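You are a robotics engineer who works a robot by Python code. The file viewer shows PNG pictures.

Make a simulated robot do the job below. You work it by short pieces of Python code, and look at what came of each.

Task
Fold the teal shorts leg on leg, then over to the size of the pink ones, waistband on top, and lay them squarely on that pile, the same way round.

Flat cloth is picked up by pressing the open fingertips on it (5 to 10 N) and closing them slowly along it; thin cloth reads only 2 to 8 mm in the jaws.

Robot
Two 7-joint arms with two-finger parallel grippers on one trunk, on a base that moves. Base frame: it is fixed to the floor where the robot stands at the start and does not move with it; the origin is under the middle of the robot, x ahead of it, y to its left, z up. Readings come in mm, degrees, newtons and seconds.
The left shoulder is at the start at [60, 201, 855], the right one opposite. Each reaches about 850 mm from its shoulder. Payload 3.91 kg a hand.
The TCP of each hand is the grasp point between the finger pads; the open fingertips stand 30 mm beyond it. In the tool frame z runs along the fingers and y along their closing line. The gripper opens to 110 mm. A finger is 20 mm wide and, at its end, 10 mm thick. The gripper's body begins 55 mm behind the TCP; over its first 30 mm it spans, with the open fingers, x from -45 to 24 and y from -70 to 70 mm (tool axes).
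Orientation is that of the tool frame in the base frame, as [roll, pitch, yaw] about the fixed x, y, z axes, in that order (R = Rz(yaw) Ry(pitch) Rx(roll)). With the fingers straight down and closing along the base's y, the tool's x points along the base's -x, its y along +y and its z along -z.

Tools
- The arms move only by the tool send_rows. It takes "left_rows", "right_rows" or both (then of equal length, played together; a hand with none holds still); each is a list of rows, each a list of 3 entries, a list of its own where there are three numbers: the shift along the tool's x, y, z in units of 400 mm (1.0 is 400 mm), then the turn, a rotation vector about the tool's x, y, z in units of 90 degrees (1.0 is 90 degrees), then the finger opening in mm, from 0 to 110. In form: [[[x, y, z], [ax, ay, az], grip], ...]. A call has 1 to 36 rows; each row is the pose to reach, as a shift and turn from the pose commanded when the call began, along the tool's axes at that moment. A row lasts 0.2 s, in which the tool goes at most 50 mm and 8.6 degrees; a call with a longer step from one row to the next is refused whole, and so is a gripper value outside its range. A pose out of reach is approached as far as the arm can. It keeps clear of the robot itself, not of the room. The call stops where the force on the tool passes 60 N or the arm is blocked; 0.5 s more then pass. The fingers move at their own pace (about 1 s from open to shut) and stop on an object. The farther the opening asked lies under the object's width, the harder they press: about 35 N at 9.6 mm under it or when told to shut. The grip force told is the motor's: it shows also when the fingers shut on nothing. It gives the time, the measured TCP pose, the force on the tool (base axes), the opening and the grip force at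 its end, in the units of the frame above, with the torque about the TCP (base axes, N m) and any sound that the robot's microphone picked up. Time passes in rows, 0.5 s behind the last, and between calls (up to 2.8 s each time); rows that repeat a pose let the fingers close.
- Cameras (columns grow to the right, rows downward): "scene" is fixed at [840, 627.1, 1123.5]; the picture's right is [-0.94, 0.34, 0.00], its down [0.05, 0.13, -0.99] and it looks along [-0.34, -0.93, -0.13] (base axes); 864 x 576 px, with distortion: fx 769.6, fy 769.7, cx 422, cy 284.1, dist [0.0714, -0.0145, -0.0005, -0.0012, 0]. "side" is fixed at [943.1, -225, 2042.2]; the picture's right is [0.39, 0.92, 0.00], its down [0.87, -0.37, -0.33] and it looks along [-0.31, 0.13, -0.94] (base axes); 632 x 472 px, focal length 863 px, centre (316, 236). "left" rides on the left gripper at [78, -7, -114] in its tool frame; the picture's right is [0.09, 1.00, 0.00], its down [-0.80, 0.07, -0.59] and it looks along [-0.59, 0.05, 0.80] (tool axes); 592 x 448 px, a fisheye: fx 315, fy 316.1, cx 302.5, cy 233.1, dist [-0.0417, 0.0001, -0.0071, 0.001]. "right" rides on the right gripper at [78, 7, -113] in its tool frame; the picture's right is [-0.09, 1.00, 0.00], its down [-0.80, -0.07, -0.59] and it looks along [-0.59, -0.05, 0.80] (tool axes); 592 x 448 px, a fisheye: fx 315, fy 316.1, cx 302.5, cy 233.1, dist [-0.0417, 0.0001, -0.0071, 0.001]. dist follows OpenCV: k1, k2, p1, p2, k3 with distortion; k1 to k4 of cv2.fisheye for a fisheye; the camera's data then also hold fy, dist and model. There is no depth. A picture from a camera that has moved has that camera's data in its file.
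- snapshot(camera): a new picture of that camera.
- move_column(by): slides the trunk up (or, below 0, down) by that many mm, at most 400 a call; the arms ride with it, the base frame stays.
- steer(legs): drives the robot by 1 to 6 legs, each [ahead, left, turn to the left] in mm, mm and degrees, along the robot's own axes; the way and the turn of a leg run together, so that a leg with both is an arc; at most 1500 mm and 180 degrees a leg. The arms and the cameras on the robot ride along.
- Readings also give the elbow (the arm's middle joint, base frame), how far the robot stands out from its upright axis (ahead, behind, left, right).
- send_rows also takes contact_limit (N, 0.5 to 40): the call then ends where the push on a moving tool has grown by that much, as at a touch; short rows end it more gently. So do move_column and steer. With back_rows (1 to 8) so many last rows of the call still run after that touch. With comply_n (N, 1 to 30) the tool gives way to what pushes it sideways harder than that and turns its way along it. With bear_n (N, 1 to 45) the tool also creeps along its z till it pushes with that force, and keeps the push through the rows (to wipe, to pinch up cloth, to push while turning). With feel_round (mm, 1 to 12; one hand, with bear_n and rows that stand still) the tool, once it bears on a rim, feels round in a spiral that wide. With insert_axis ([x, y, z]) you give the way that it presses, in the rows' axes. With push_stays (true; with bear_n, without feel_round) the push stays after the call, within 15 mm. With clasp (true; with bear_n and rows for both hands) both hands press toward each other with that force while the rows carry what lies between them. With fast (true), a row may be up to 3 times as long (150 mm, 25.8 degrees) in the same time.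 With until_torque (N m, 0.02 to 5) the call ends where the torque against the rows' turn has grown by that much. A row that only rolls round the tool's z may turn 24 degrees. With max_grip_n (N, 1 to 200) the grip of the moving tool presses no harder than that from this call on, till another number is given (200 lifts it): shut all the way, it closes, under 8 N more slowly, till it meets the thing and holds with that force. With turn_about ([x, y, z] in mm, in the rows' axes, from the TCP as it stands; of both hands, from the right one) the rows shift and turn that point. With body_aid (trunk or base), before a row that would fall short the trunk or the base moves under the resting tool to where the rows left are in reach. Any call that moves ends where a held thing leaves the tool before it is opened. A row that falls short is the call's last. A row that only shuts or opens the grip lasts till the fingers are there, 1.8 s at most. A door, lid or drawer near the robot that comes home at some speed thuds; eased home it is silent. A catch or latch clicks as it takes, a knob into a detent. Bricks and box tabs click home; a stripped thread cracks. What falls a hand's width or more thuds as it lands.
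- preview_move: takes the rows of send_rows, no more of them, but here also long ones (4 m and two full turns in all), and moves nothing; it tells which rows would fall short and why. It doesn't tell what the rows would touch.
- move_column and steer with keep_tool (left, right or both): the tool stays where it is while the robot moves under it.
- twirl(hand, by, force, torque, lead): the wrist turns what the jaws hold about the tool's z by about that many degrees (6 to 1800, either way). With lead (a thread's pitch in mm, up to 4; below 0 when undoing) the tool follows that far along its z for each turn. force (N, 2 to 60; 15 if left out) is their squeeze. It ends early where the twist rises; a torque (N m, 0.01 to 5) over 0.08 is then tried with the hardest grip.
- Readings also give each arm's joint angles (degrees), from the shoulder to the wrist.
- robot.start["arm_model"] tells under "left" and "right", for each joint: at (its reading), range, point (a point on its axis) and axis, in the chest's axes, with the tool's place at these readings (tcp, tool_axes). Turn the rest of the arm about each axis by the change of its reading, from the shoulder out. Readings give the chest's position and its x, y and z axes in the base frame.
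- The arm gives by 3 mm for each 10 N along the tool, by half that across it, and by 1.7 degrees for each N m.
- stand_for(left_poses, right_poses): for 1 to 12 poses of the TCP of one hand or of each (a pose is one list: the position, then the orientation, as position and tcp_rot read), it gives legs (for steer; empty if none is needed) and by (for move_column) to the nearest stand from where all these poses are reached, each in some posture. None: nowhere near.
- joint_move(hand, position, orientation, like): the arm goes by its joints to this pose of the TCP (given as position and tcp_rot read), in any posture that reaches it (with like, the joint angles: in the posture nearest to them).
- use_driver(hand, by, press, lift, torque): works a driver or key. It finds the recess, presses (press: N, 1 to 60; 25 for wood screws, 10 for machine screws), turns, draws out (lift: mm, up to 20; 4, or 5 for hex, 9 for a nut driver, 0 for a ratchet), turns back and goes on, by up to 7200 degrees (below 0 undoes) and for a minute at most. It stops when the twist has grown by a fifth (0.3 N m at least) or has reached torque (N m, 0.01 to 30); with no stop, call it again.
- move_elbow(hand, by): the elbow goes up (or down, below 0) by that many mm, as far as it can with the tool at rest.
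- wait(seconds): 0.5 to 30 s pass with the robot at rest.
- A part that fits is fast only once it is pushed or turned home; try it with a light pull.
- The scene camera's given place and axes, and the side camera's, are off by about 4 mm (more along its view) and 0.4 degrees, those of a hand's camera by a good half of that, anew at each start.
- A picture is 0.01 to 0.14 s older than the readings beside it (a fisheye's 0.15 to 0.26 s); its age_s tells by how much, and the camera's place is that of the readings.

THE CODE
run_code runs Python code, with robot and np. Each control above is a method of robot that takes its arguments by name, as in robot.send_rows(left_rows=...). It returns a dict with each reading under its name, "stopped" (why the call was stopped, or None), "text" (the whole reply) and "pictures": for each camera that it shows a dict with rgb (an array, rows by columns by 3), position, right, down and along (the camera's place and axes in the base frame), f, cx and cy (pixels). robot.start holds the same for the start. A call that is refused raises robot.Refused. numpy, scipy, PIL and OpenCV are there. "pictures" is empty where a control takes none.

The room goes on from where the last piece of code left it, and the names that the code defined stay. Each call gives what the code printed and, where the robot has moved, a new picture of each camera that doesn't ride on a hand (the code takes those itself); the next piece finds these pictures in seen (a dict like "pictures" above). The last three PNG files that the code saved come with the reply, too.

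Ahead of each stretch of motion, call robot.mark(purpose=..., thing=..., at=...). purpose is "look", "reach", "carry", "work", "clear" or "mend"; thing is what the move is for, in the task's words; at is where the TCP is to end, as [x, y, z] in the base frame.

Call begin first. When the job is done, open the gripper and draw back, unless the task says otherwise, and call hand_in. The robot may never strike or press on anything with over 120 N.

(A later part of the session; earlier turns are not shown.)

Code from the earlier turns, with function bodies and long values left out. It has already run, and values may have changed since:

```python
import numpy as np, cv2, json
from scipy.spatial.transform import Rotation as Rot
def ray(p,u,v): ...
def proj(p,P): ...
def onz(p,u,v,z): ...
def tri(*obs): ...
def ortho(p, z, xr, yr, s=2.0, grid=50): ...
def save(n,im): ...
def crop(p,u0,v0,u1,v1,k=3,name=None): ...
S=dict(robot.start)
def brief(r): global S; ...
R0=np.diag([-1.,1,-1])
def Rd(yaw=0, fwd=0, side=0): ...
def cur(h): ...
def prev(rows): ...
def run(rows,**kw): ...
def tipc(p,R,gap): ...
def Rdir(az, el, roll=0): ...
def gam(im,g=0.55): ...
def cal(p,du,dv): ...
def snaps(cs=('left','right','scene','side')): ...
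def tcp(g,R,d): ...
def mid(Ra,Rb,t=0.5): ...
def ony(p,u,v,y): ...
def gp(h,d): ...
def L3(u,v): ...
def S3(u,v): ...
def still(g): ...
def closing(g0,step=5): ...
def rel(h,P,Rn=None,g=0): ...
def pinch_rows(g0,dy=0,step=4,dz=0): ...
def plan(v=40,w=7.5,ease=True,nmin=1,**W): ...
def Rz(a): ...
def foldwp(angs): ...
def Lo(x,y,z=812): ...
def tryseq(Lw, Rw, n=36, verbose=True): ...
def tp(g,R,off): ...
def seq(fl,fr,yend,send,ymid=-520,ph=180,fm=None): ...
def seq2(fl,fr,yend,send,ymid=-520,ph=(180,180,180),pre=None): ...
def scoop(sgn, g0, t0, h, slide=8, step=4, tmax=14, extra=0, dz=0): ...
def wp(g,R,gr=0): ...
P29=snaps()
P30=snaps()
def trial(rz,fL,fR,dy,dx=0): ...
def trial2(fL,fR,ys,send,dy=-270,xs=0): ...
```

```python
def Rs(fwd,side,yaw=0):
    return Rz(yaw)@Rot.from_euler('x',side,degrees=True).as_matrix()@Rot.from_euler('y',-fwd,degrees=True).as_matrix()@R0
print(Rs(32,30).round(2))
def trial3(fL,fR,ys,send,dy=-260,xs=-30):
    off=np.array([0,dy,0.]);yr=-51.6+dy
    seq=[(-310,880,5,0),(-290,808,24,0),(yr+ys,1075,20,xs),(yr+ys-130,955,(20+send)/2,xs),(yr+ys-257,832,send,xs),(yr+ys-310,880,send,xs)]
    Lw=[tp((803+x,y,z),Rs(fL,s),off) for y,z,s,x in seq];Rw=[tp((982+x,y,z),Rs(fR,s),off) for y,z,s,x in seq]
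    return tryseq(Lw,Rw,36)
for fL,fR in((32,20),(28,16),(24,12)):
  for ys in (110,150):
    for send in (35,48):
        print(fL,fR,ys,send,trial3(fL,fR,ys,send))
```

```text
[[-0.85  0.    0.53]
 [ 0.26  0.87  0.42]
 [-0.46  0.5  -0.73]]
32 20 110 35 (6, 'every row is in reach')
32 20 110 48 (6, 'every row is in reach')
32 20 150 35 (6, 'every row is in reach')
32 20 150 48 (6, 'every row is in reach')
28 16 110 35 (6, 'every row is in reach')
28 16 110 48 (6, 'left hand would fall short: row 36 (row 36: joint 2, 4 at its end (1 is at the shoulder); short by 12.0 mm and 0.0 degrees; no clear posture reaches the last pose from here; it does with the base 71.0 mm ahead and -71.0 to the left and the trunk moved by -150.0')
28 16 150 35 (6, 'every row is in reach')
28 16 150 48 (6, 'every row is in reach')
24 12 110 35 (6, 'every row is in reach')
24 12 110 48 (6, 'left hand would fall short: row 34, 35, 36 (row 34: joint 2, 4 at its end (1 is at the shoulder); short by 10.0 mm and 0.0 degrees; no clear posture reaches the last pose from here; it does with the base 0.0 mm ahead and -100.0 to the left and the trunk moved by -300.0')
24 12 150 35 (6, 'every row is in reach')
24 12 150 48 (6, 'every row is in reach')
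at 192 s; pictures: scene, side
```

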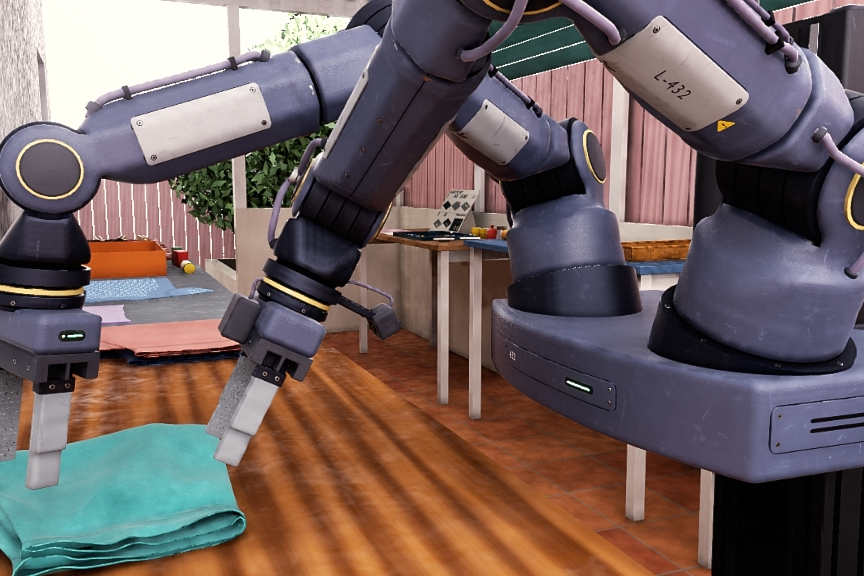

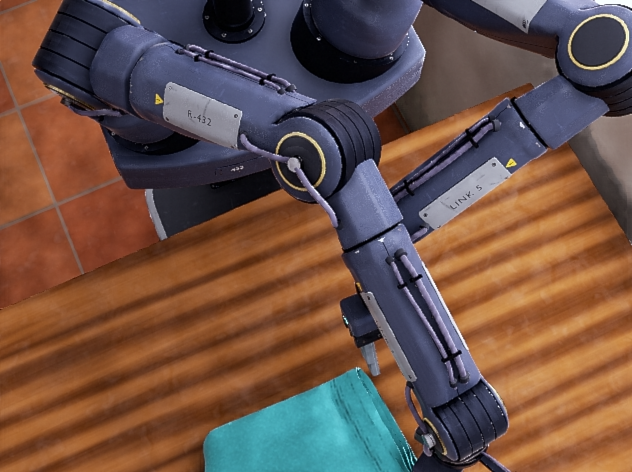

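```python
robot.mark(purpose='reach',thing='teal shorts',at=[790,-318,900])
r=robot.steer(legs=[[-2,-270,-0.5]]);brief(r)
fL,fR=26,14
rows=plan(v=30,w=8,left=[wp((803,-316,872),Rs(fL,6),72)],right=[wp((982,-318,868),Rs(fR,6),72)])
pr=prev(rows)
if 'every row' in pr['text']:
    run(rows)
    P31=snaps()
    save('c.png',np.hstack([P31['left']['rgb'],P31['right']['rgb']]))
    save('b.png',np.hstack([ortho(P31['left'],815,(700,1100),(-420,0),1.5),ortho(P31['right'],815,(700,1100),(-420,0),1.5)]))
    save('a.png',crop(P31['scene'],0,300,400,576,3))
```

```text
t 194.3 stopped None
left [760.4, -306.7, 926.3] [-179.7, 27.7, 179.4] F [-0.3, -0.3, 0.3] gap 59.2 0.0 J [7.2, 63.8, 42.3, 108.5, -107.0, 60.1, 99.7]
right [917.7, -308.9, 929.2] [176.0, -6.8, 29.8] F [-0.6, 0.2, 0.4] gap 59.5 0.0 J [-38.3, 85.8, -56.3, 45.1, 39.8, 63.2, 156.6]
base [268.9, -326.1, -0.4] chest [271.5, -320.8, 1139.3]
21 rows: every row is in reach
t 199.4 stopped None
left [790.8, -318.4, 899.3] [173.1, 26.0, 177.2] F [-0.2, -0.2, 0.2] gap 71.4 0.0 J [1.8, 70.0, 38.4, 97.3, -103.5, 63.4, 93.3]
right [974.7, -322.0, 896.7] [173.6, 13.9, 178.3] F [-0.4, 0.2, 0.0] gap 71.4 0.0 J [-23.2, 86.3, -30.7, 32.5, 15.8, 54.3, 12.5]
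base [268.9, -326.3, -0.4] chest [271.7, -321.4, 1139.3]
["left joints allow a turn about the tool's z of: [260.0, -110.0]", "right joints allow a turn about the tool's z of: [160.0, -200.0]"]
at 199 s; pictures: scene, side, c.png, b.png, a.png
```

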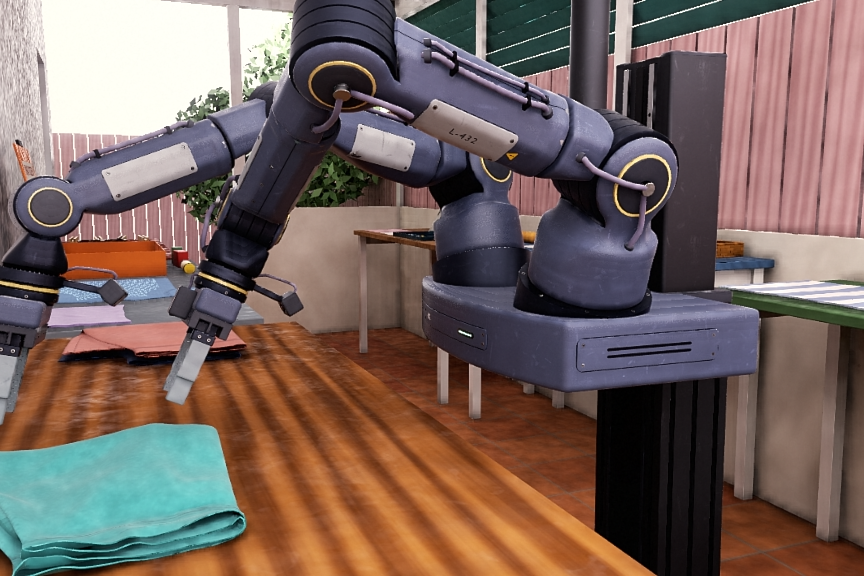

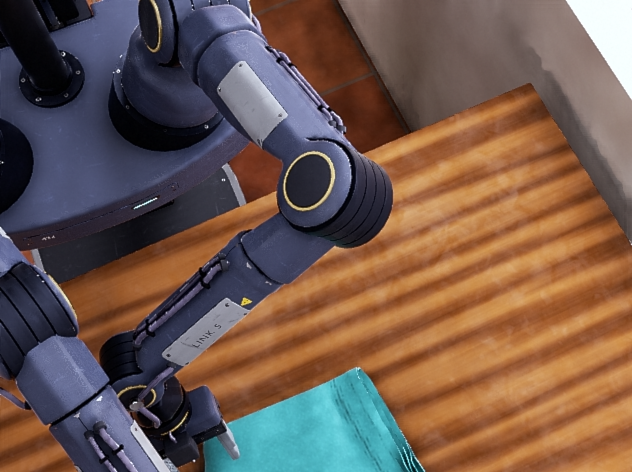

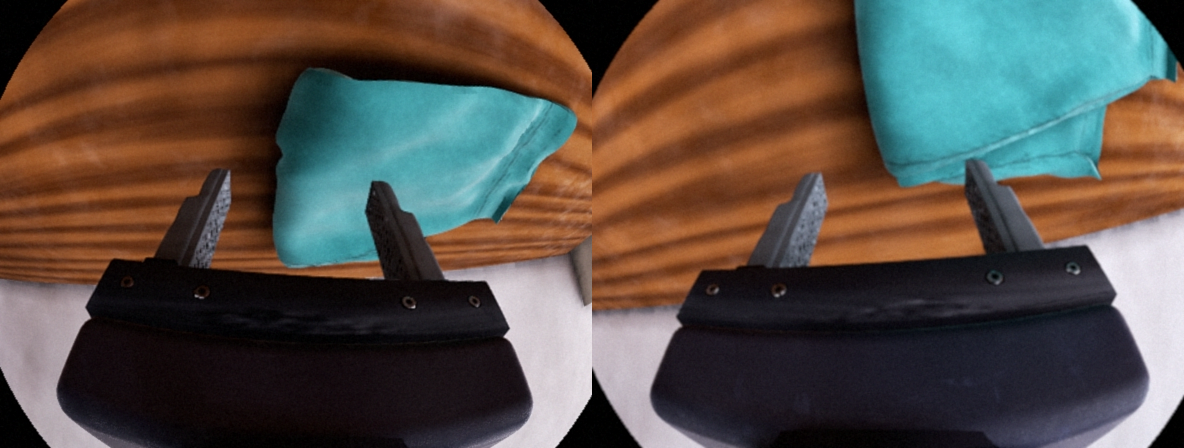

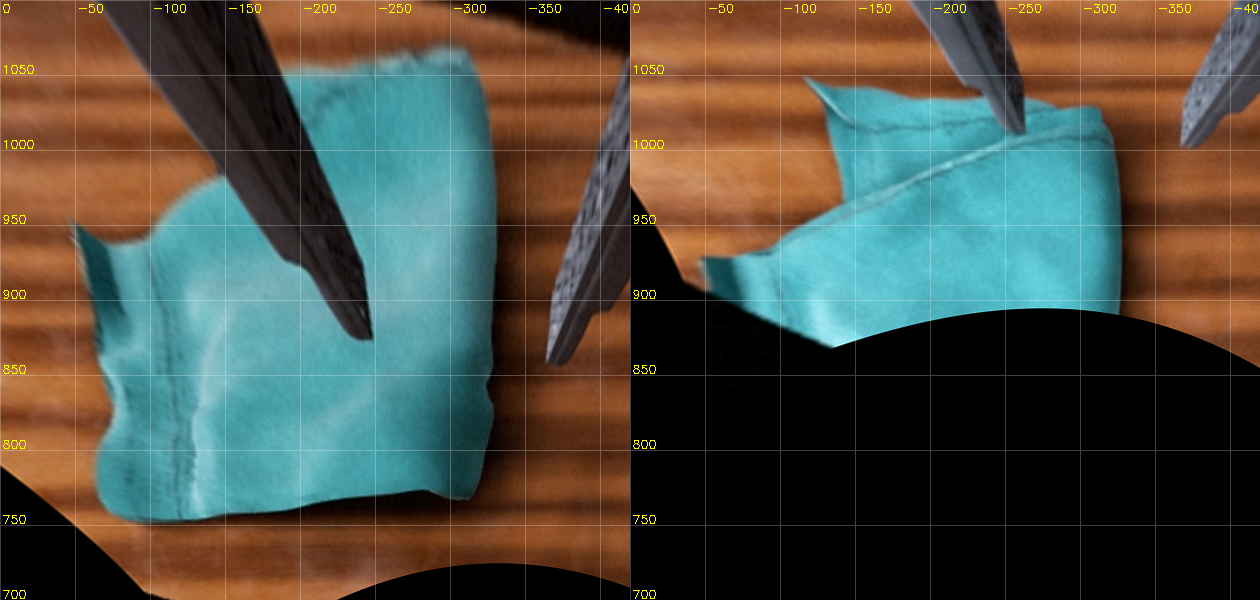

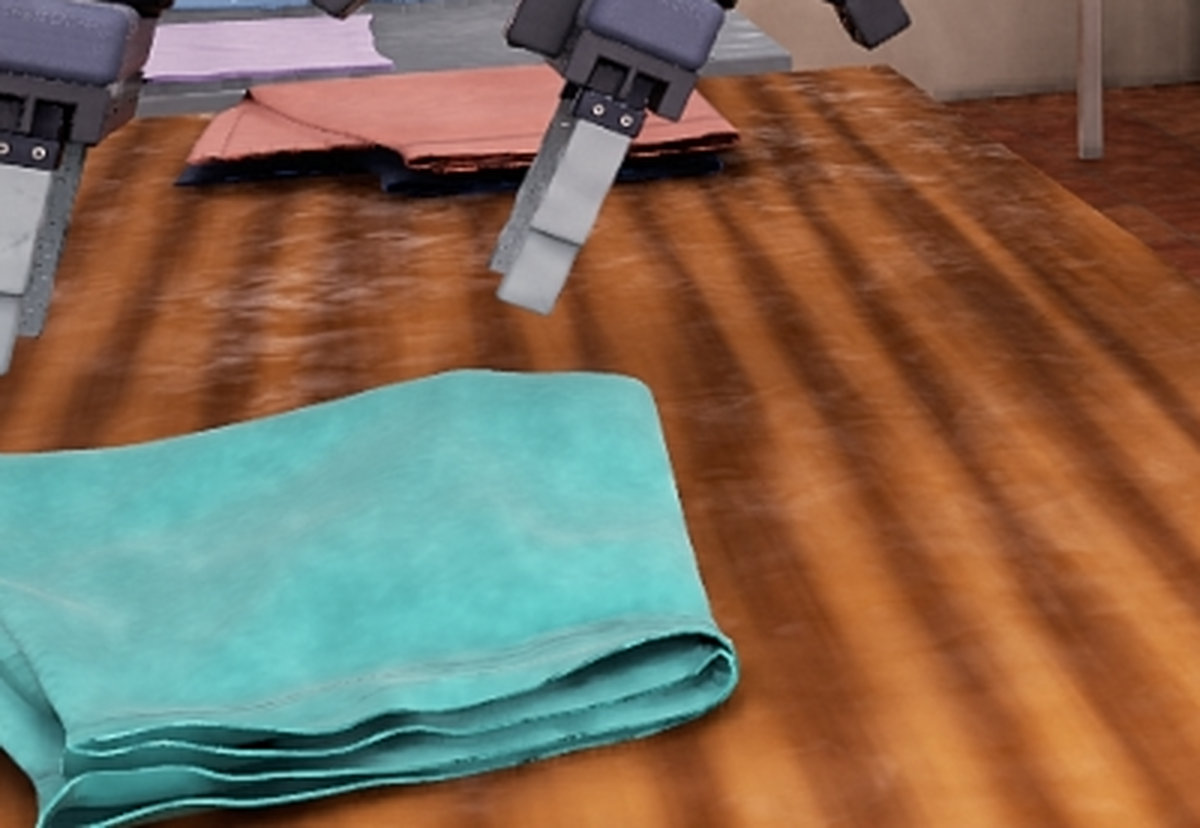

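```python
robot.mark(purpose='reach',thing='teal shorts',at=[790,-317,838])
rows=plan(v=18,w=5,left=[wp((801,-314,818),Rs(fL,6),72)],right=[wp((975,-314,815),Rs(fR,6),72)])
run(rows)
print(gp('left',30),gp('right',30))
r=run({'left_rows':[still(72)]*4,'right_rows':[still(72)]*4},bear_n=5)
print(gp('left',30),gp('right',30))
def corners(h):
    p,R=cur(h);g=S[h+'_finger_gap']
    return [ (p+R@np.array([10,y,30])).round(1).tolist() for y in (g/2,-g/2-10)]
print(corners('left'),corners('right'))
P32=snaps()
save('c.png',np.hstack([P32['left']['rgb'],P32['right']['rgb']]))
save('a.png',crop(P32['scene'],0,300,400,576,3))
```

```text
t 201.1 stopped None
left [787.4, -316.2, 844.6] [173.6, 25.8, 176.9] F [0.2, -0.3, 0.9] gap 71.4 0.0 J [3.0, 76.5, 34.8, 95.8, -110.7, 60.5, 97.3]
right [967.5, -317.0, 844.2] [174.1, 13.7, 179.0] F [-0.6, 0.3, 0.0] gap 71.4 0.0 J [-21.9, 91.7, -30.2, 31.1, 15.5, 50.5, 12.8]
base [268.9, -326.3, -0.4] chest [271.7, -321.4, 1140.1]
["left joints allow a turn about the tool's z of: [270.0, -100.0]", "right joints allow a turn about the tool's z of: [170.0, -200.0]"]
[ 800.53741682 -313.56252845  817.75876264] [ 974.62025003 -314.04003858  815.2079206 ]
t 202.4 stopped None
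left [789.8, -316.5, 839.6] [173.6, 25.7, 176.9] F [-0.1, -0.1, 1.0] gap 71.4 0.4 J [3.0, 77.2, 34.4, 94.9, -111.0, 60.1, 97.1]
right [969.8, -316.0, 837.5] [174.0, 13.7, 179.0] F [-0.8, -0.3, 1.8] gap 71.4 0.0 J [-21.1, 93.3, -30.2, 28.6, 15.4, 51.2, 13.1]
base [268.9, -326.3, -0.4] chest [271.5, -321.5, 1140.1]
["left joints allow a turn about the tool's z of: [270.0, -100.0]", "right joints allow a turn about the tool's z of: [160.0, -200.0]"]
[ 802.89061887 -313.85999396  812.73615691] [ 976.91987363 -312.98794628  808.51319383]
[[794.1, -277.9, 812.0], [793.6, -358.8, 803.8]] [[966.9, -277.3, 809.8], [967.5, -358.3, 801.5]]
at 203 s; pictures: scene, side, c.png, a.png
```

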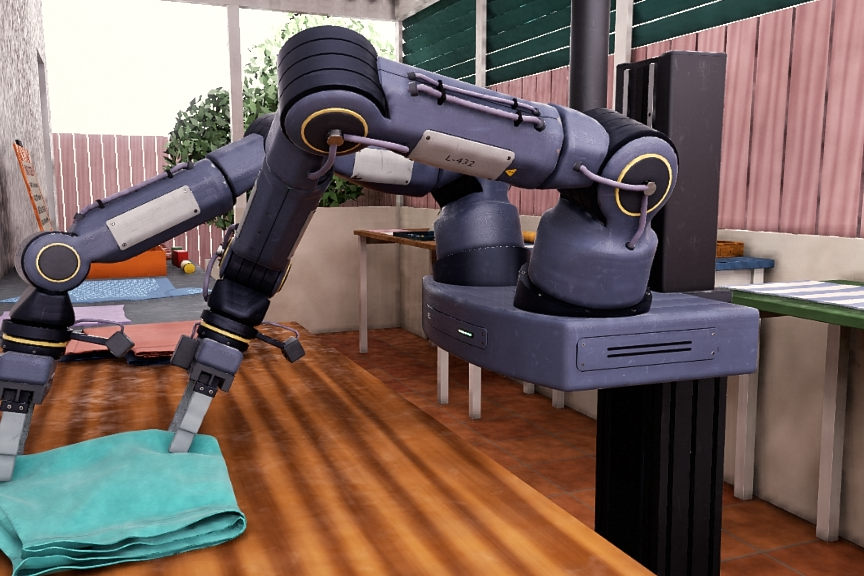

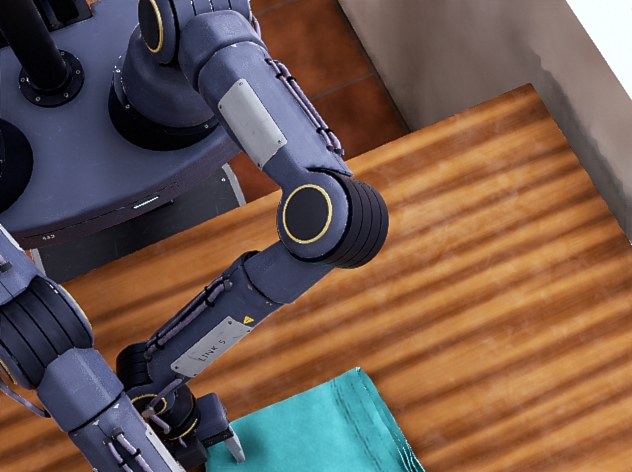

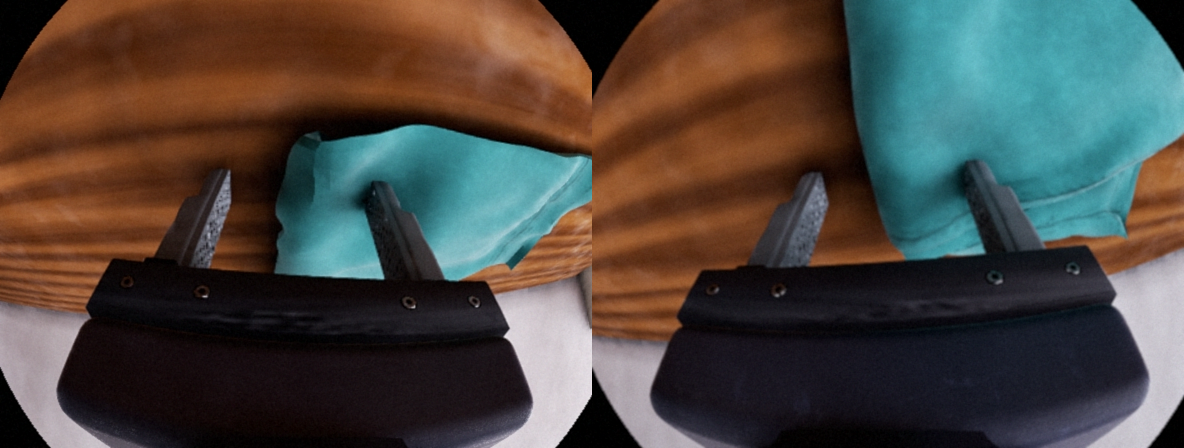

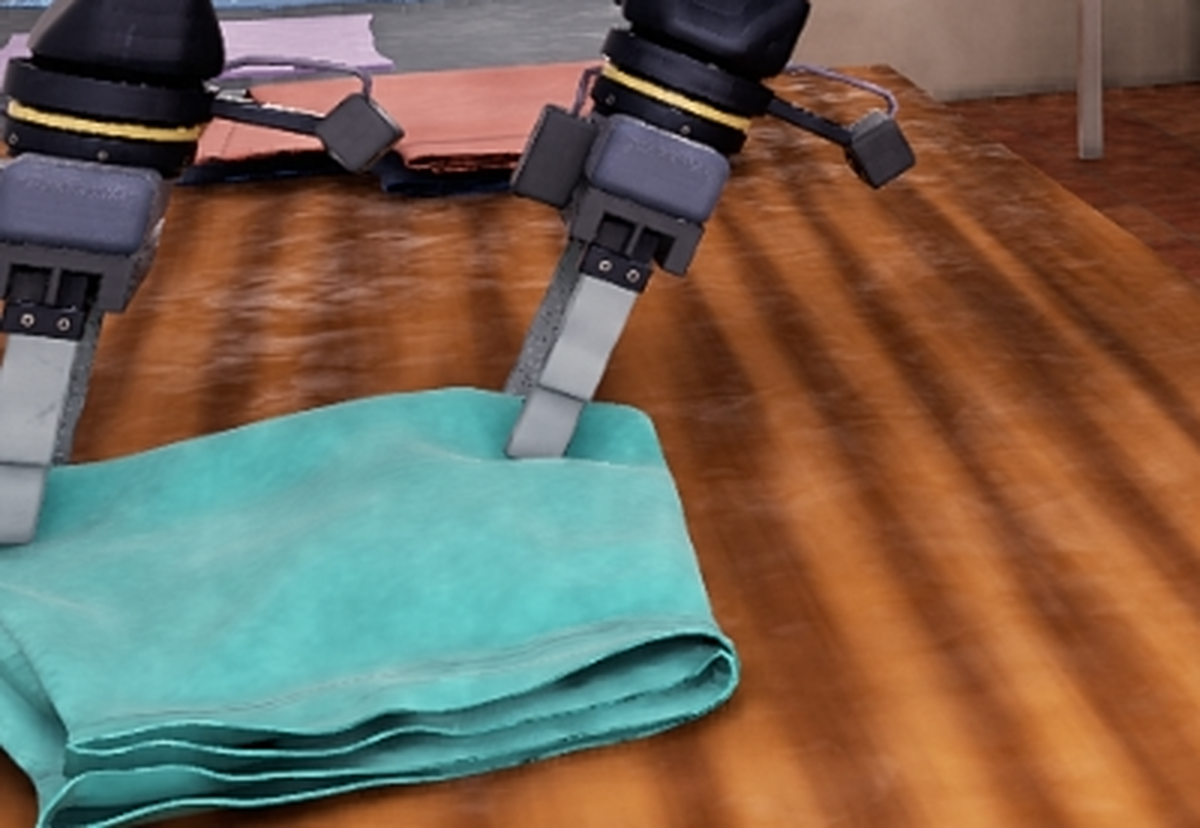

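```python
def scoop2(h,f,zI,hh=7.3,g0=72,step=4,smax=24,slide=3):
    p,R=cur(h);I0=p+R@np.array([10,S[h+'_finger_gap']/2,30])
    gs=[g0]+list(np.arange(g0-step,11,-step))+[6,0,0,0];n=len(gs);out=[]
    for i,g in enumerate(gs):
        ge=max(g+2,9.) if i else g0
        s=min(smax,np.degrees(np.arcsin(hh/(ge+10))))+0.3*max(0,i-(n-4))
        Rn=Rs(f,s)
        I=I0.copy();I[2]=I0[2]+(zI-I0[2])*min(1,(i+1)/2);I[1]-=slide*i/n
        out.append(rel(h,I-Rn@np.array([10,ge/2,30]),Rn,g))
    return out
rows={'left_rows':scoop2('left',fL,808.3),'right_rows':scoop2('right',fR,808.0)}
pr=prev(rows)
robot.mark(purpose='work',thing='teal shorts',at=[790,-297,835])
r=run(rows,bear_n=6)
print(corners('left'),corners('right'))
P33=snaps()
save('c.png',np.hstack([P33['left']['rgb'],P33['right']['rgb']]))
save('a.png',crop(P33['scene'],0,300,400,576,3))
```

```text
20 rows: every row is in reach
t 210.5 stopped None
left [791.4, -297.8, 835.4] [154.2, 23.9, 169.0] F [0.3, -2.0, 7.5] gap 12.2 33.2 J [-5.3, 80.3, 28.6, 88.8, -105.6, 72.2, 91.5]
right [969.8, -297.2, 836.7] [155.9, 13.1, 174.2] F [-1.8, -1.0, 5.3] gap 9.0 34.7 J [-14.9, 89.7, -16.7, 34.5, 23.6, 43.2, 1.1]
base [268.9, -326.3, -0.4] chest [271.0, -321.7, 1140.2]
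["left joints allow a turn about the tool's z of: [260.0, -110.0]", "right joints allow a turn about the tool's z of: [180.0, -190.0]"]
[[795.7, -279.7, 809.1], [795.7, -300.1, 800.2]] [[967.5, -280.5, 809.6], [967.5, -298.0, 802.0]]
at 210 s; pictures: scene, side, c.png, a.png
```

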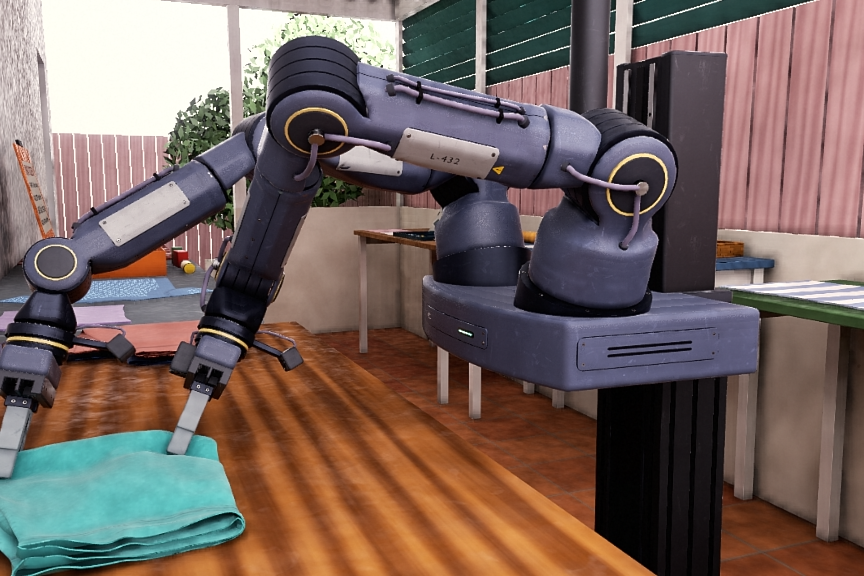

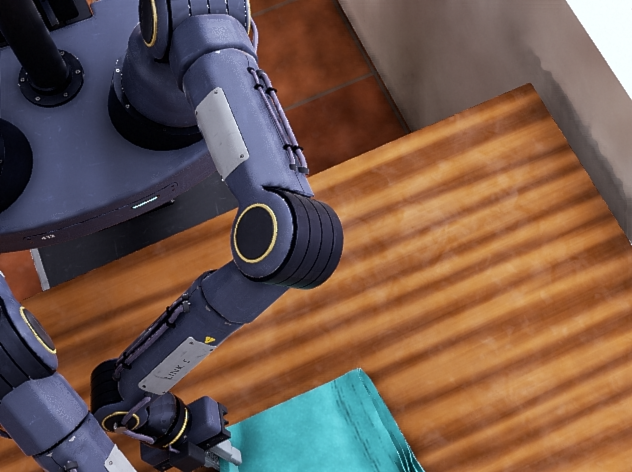

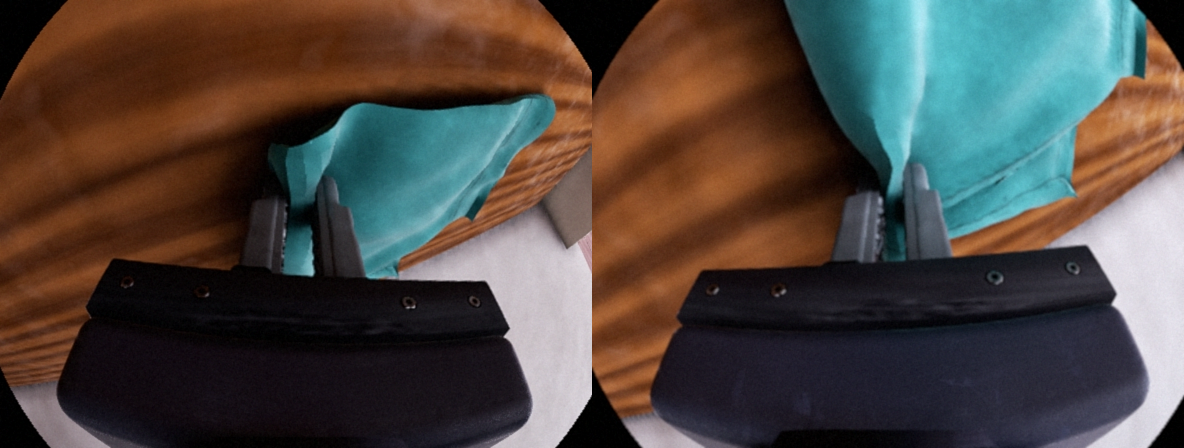

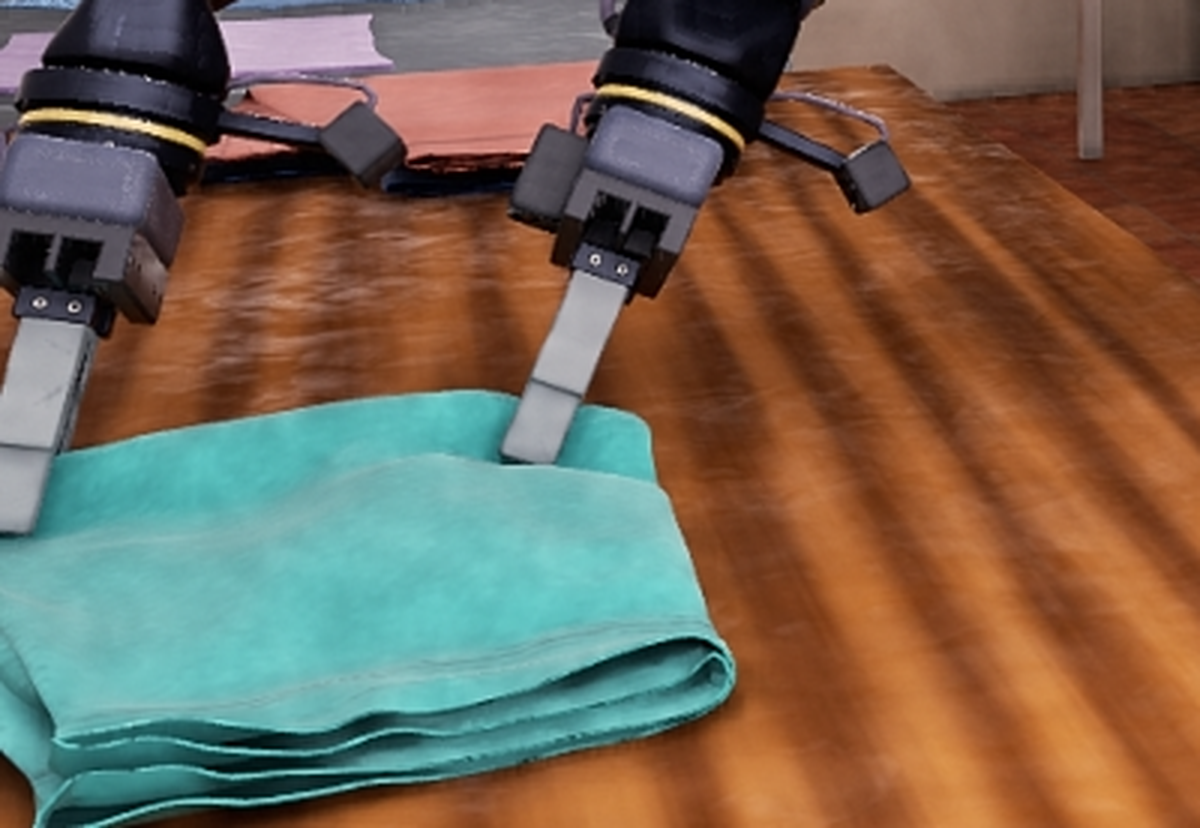

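```python
tL=gp('left',30);tR=gp('right',30);print(tL,tR)
d=tR-tL;d[2]=0
def both(y,z,s,x,dz=0,yaw=0):
    a=np.array([x,y,z],float)
    return wp(a,Rs(fL,s,yaw),0),wp(a+Rz(yaw)@d+[0,0,dz],Rs(fR,s,yaw),0)
W=[both(-275,850,22,tL[0]-2,-1),both(-225,965,18,tL[0]-15,-2),both(-178,1078,16,tL[0]-30,-2)]
rows=plan(v=24,w=5,left=[w[0] for w in W],right=[w[1] for w in W])
pr=prev(rows)
if 'every row' in pr['text']:
    robot.mark(purpose='carry',thing='teal shorts',at=[757,-186,1104])
    run(rows)
    P34=snaps()
    save('c.png',np.hstack([P34['left']['rgb'],P34['right']['rgb']]))
    save('a.png',crop(P34['scene'],0,200,400,576,3))
```

```text
[ 804.63302936 -287.07092473  810.70640007] [ 977.21300804 -285.64003852  810.02764348]
15 rows: every row is in reach
t 214.3 stopped None
left [761.8, -184.8, 1101.1] [162.0, 24.7, 172.3] F [0.3, -0.2, -1.4] gap 11.2 30.3 J [13.1, 34.3, 49.4, 107.8, -77.5, 71.9, 65.9]
right [940.4, -184.4, 1101.3] [163.5, 13.2, 175.8] F [-0.8, 0.4, -0.7] gap 9.0 34.7 J [-32.0, 82.5, -25.4, 8.3, 15.2, 79.8, 28.4]
base [268.9, -326.3, -0.4] chest [271.6, -321.1, 1140.1]
["left joints allow a turn about the tool's z of: [240.0, -110.0]", "right joints allow a turn about the tool's z of: [140.0, -200.0]"]
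at 215 s; pictures: scene, side, c.png, a.png
```

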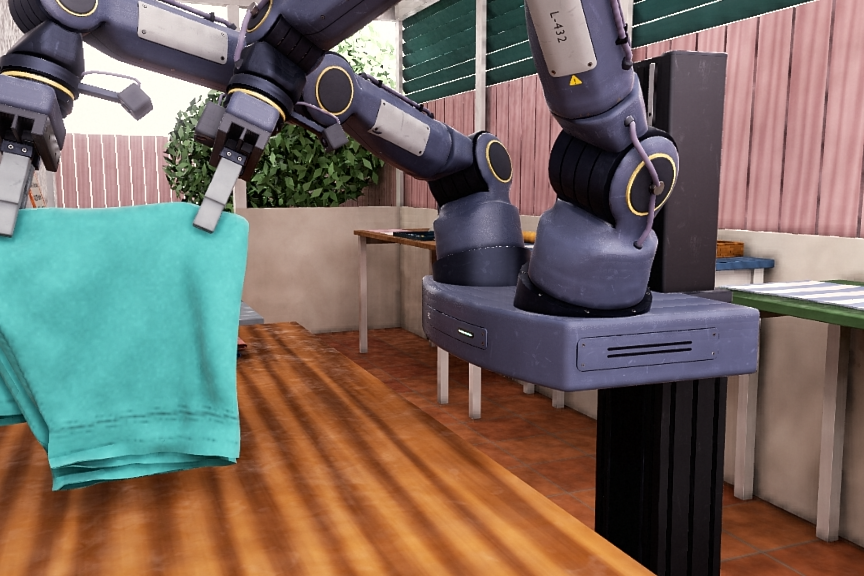

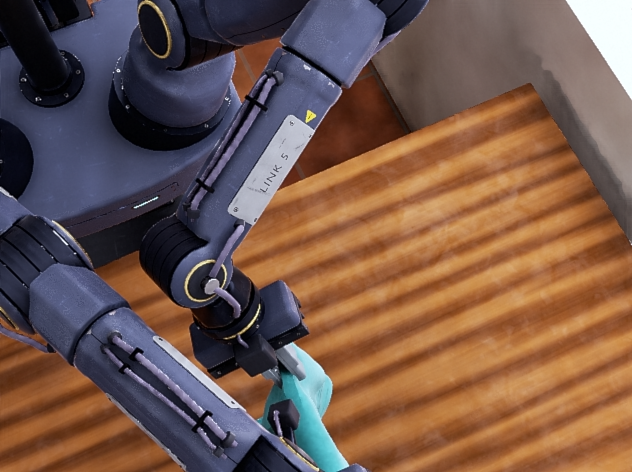

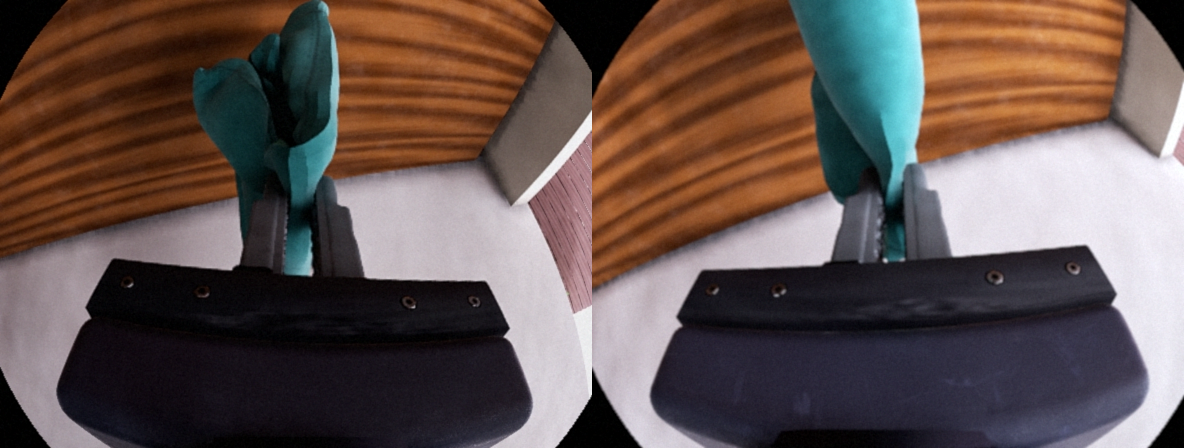

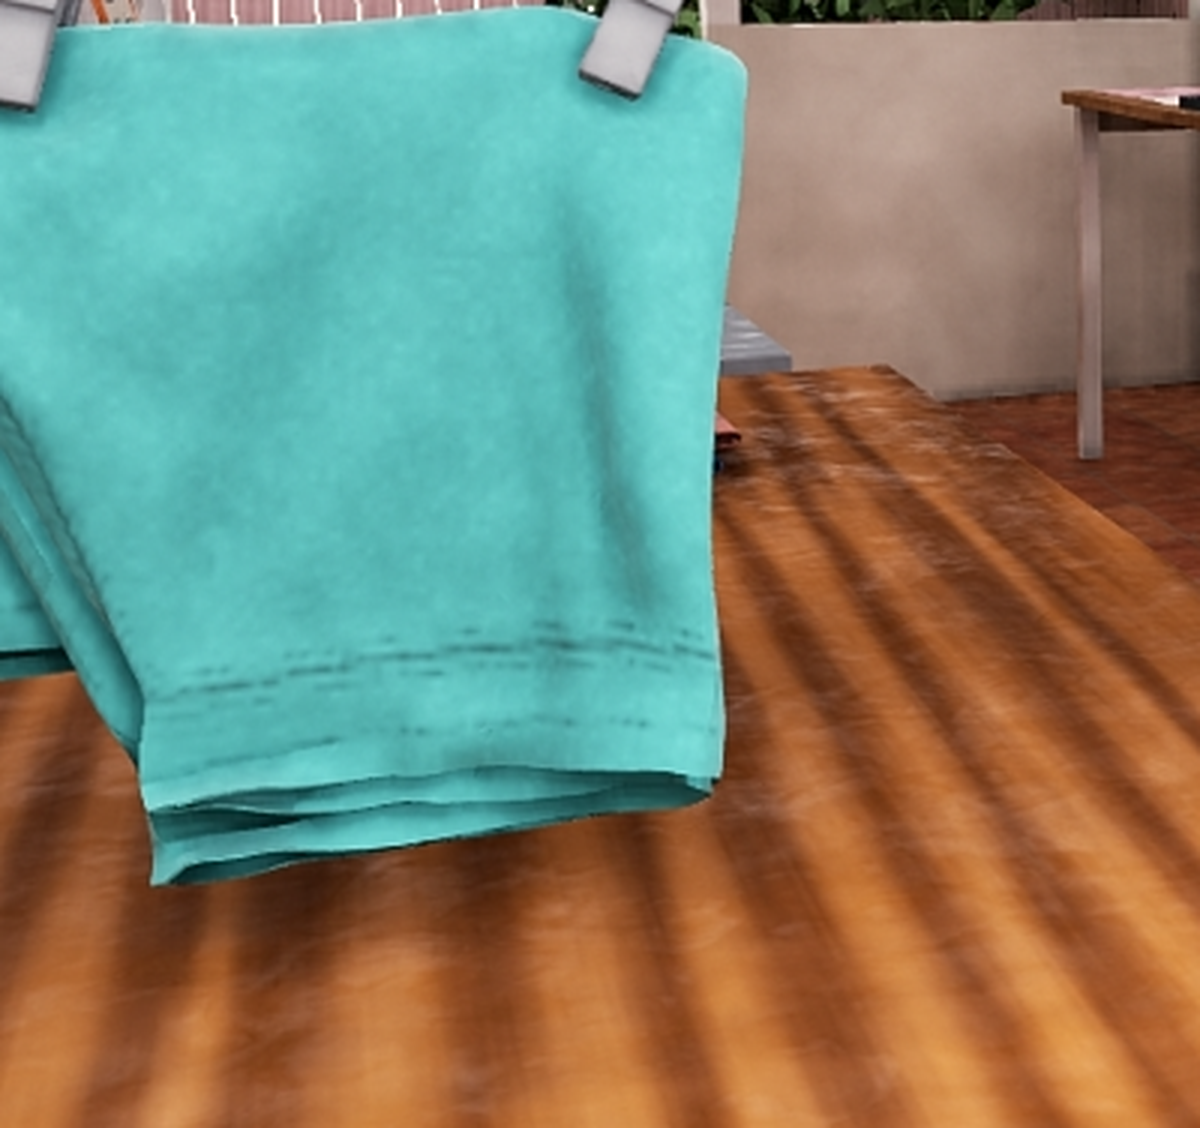

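```python
def ony(p,u,v,y):
    o,d=ray(p,u,v);return (o+d*(y-o[1])/d[1]).round(1)
p=P34['scene']
print('tips',gp('left',30),gp('right',30))
for n,(u,v),y in [('Ltip',(610,87),-168),('Rtip',(12,108),-168),('top near',(742,62),-185),('top mid',(300,25),-188),('bot near',(720,780),-165),('bot far upper',(147,810),-160),('bot far lower',(153,885),-170),('hem',(30,675),-195),('edge mid',(715,450),-165)]:
    print(n,ony(p,u/3,200+v/3,y))
print('near bottom',tri((P34['scene'],240,460),(P34['left'],322,3)))
# pile in scene picture
save('a.png',crop(P31['scene'],40,300,280,380,5))
save('b.png',crop(P30['scene'],40,300,280,380,5))
for nm,(u,v) in dict(waist_near=(738/3,300+133/3),waist_far=(408/3,300+160/3),fold_far=(250/3,300+90/3),hem=(187/3,300+163/3)).items():
    print(nm,onz(P31['scene'],u,v,822).round())
print('fold near',onz(P29['scene'],668/3,250+208/3,826).round())
save('c.png',crop(P34['left'],150,0,400,250,4))
```

```text
tips [ 774.85707395 -177.21052492 1075.17872133] [ 947.57480314 -176.38348076 1073.29540003]
Ltip [ 773.3 -168.  1077.9]
Rtip [ 945.6 -168.  1074.3]
top near [ 728.  -185.  1084.8]
top mid [ 866.2 -188.  1098.2]
bot near [ 744.8 -165.   836.9]
bot far upper [ 920.6 -160.   853. ]
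bot far lower [ 921.1 -170.   824.6]
hem [ 955.1 -195.   890.5]
edge mid [ 743.6 -165.   953.6]
near bottom (array([ 753.7, -104.8,  859.3]), [1.7, 1.7])
waist_near [ 649. -824.  822.]
waist_far [ 841. -815.  822.]
fold_far [  939. -1087.   822.]
hem [ 961. -853.  822.]
fold near [  662. -1092.   826.]
at 215 s; pictures: a.png, b.png, c.png
```

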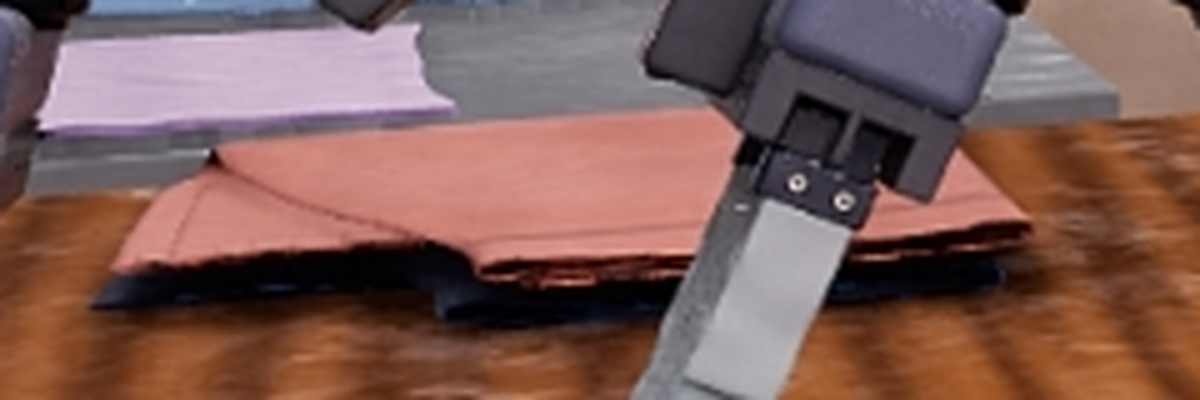

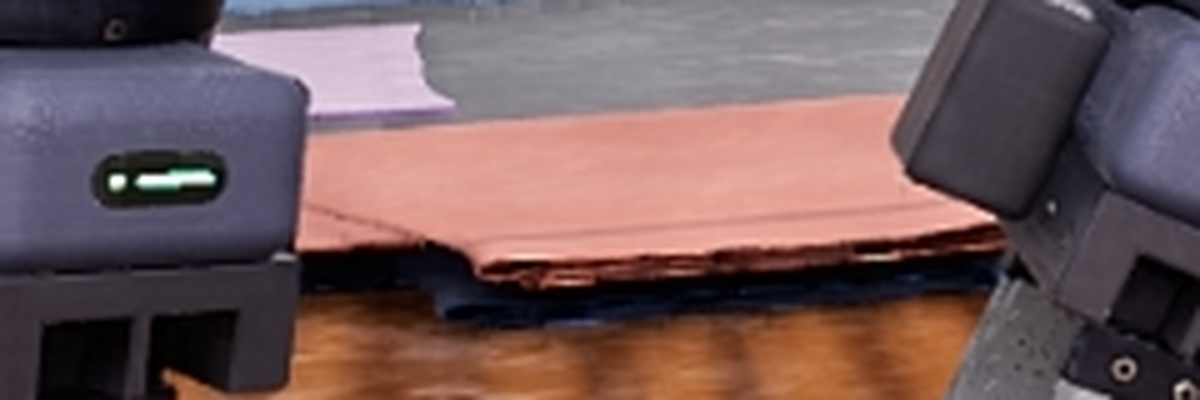

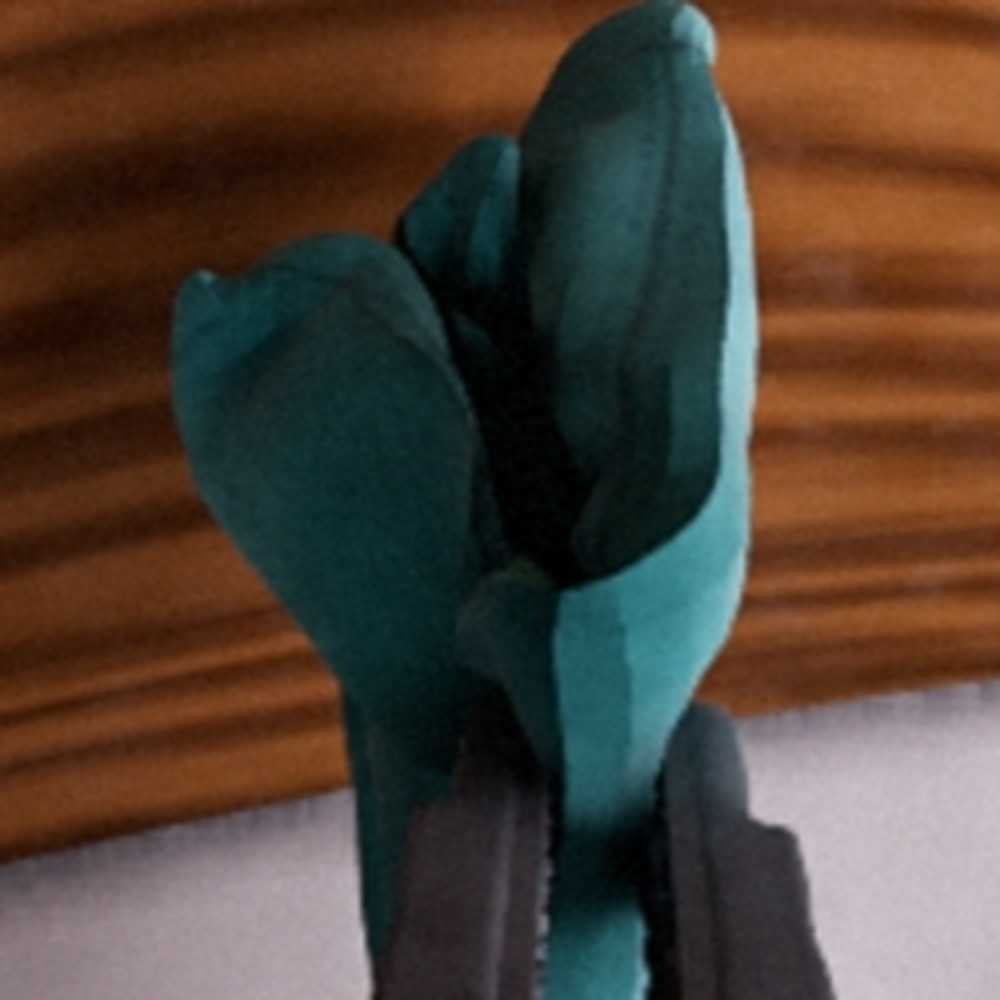

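```python
robot.mark(purpose='carry',thing='teal shorts',at=[692,-792,1101])
r=robot.steer(legs=[[-65,-625,2.4]]);brief(r);print(r['stopped'])
print(gp('left',30),gp('right',30))
P35=snaps()
save('c.png',np.hstack([P35['left']['rgb'],P35['right']['rgb']]))
save('a.png',crop(P35['scene'],0,180,360,400,3))
save('b.png',np.hstack([ortho(P35['left'],822,(580,1020),(-1150,-720),1.5),ortho(P35['right'],822,(580,1020),(-1150,-720),1.5)]))
```

```text
t 218.4 stopped None
left [692.1, -793.2, 1100.7] [162.0, 24.7, 174.3] F [0.1, 0.1, -1.6] gap 11.2 30.5 J [13.0, 34.3, 49.4, 107.9, -77.5, 71.9, 66.1]
right [870.7, -785.8, 1100.9] [163.5, 13.1, 177.8] F [-1.2, 0.4, -0.6] gap 9.0 35.0 J [-32.1, 82.4, -25.4, 8.6, 15.2, 79.6, 28.4]
base [201.2, -950.3, 1.3] chest [207.3, -945.8, 1140.1]
None
[ 704.88425107 -785.15946291 1074.77872133] [ 877.54180876 -777.53609052 1072.88397864]
at 219 s; pictures: scene, side, c.png, a.png, b.png
```

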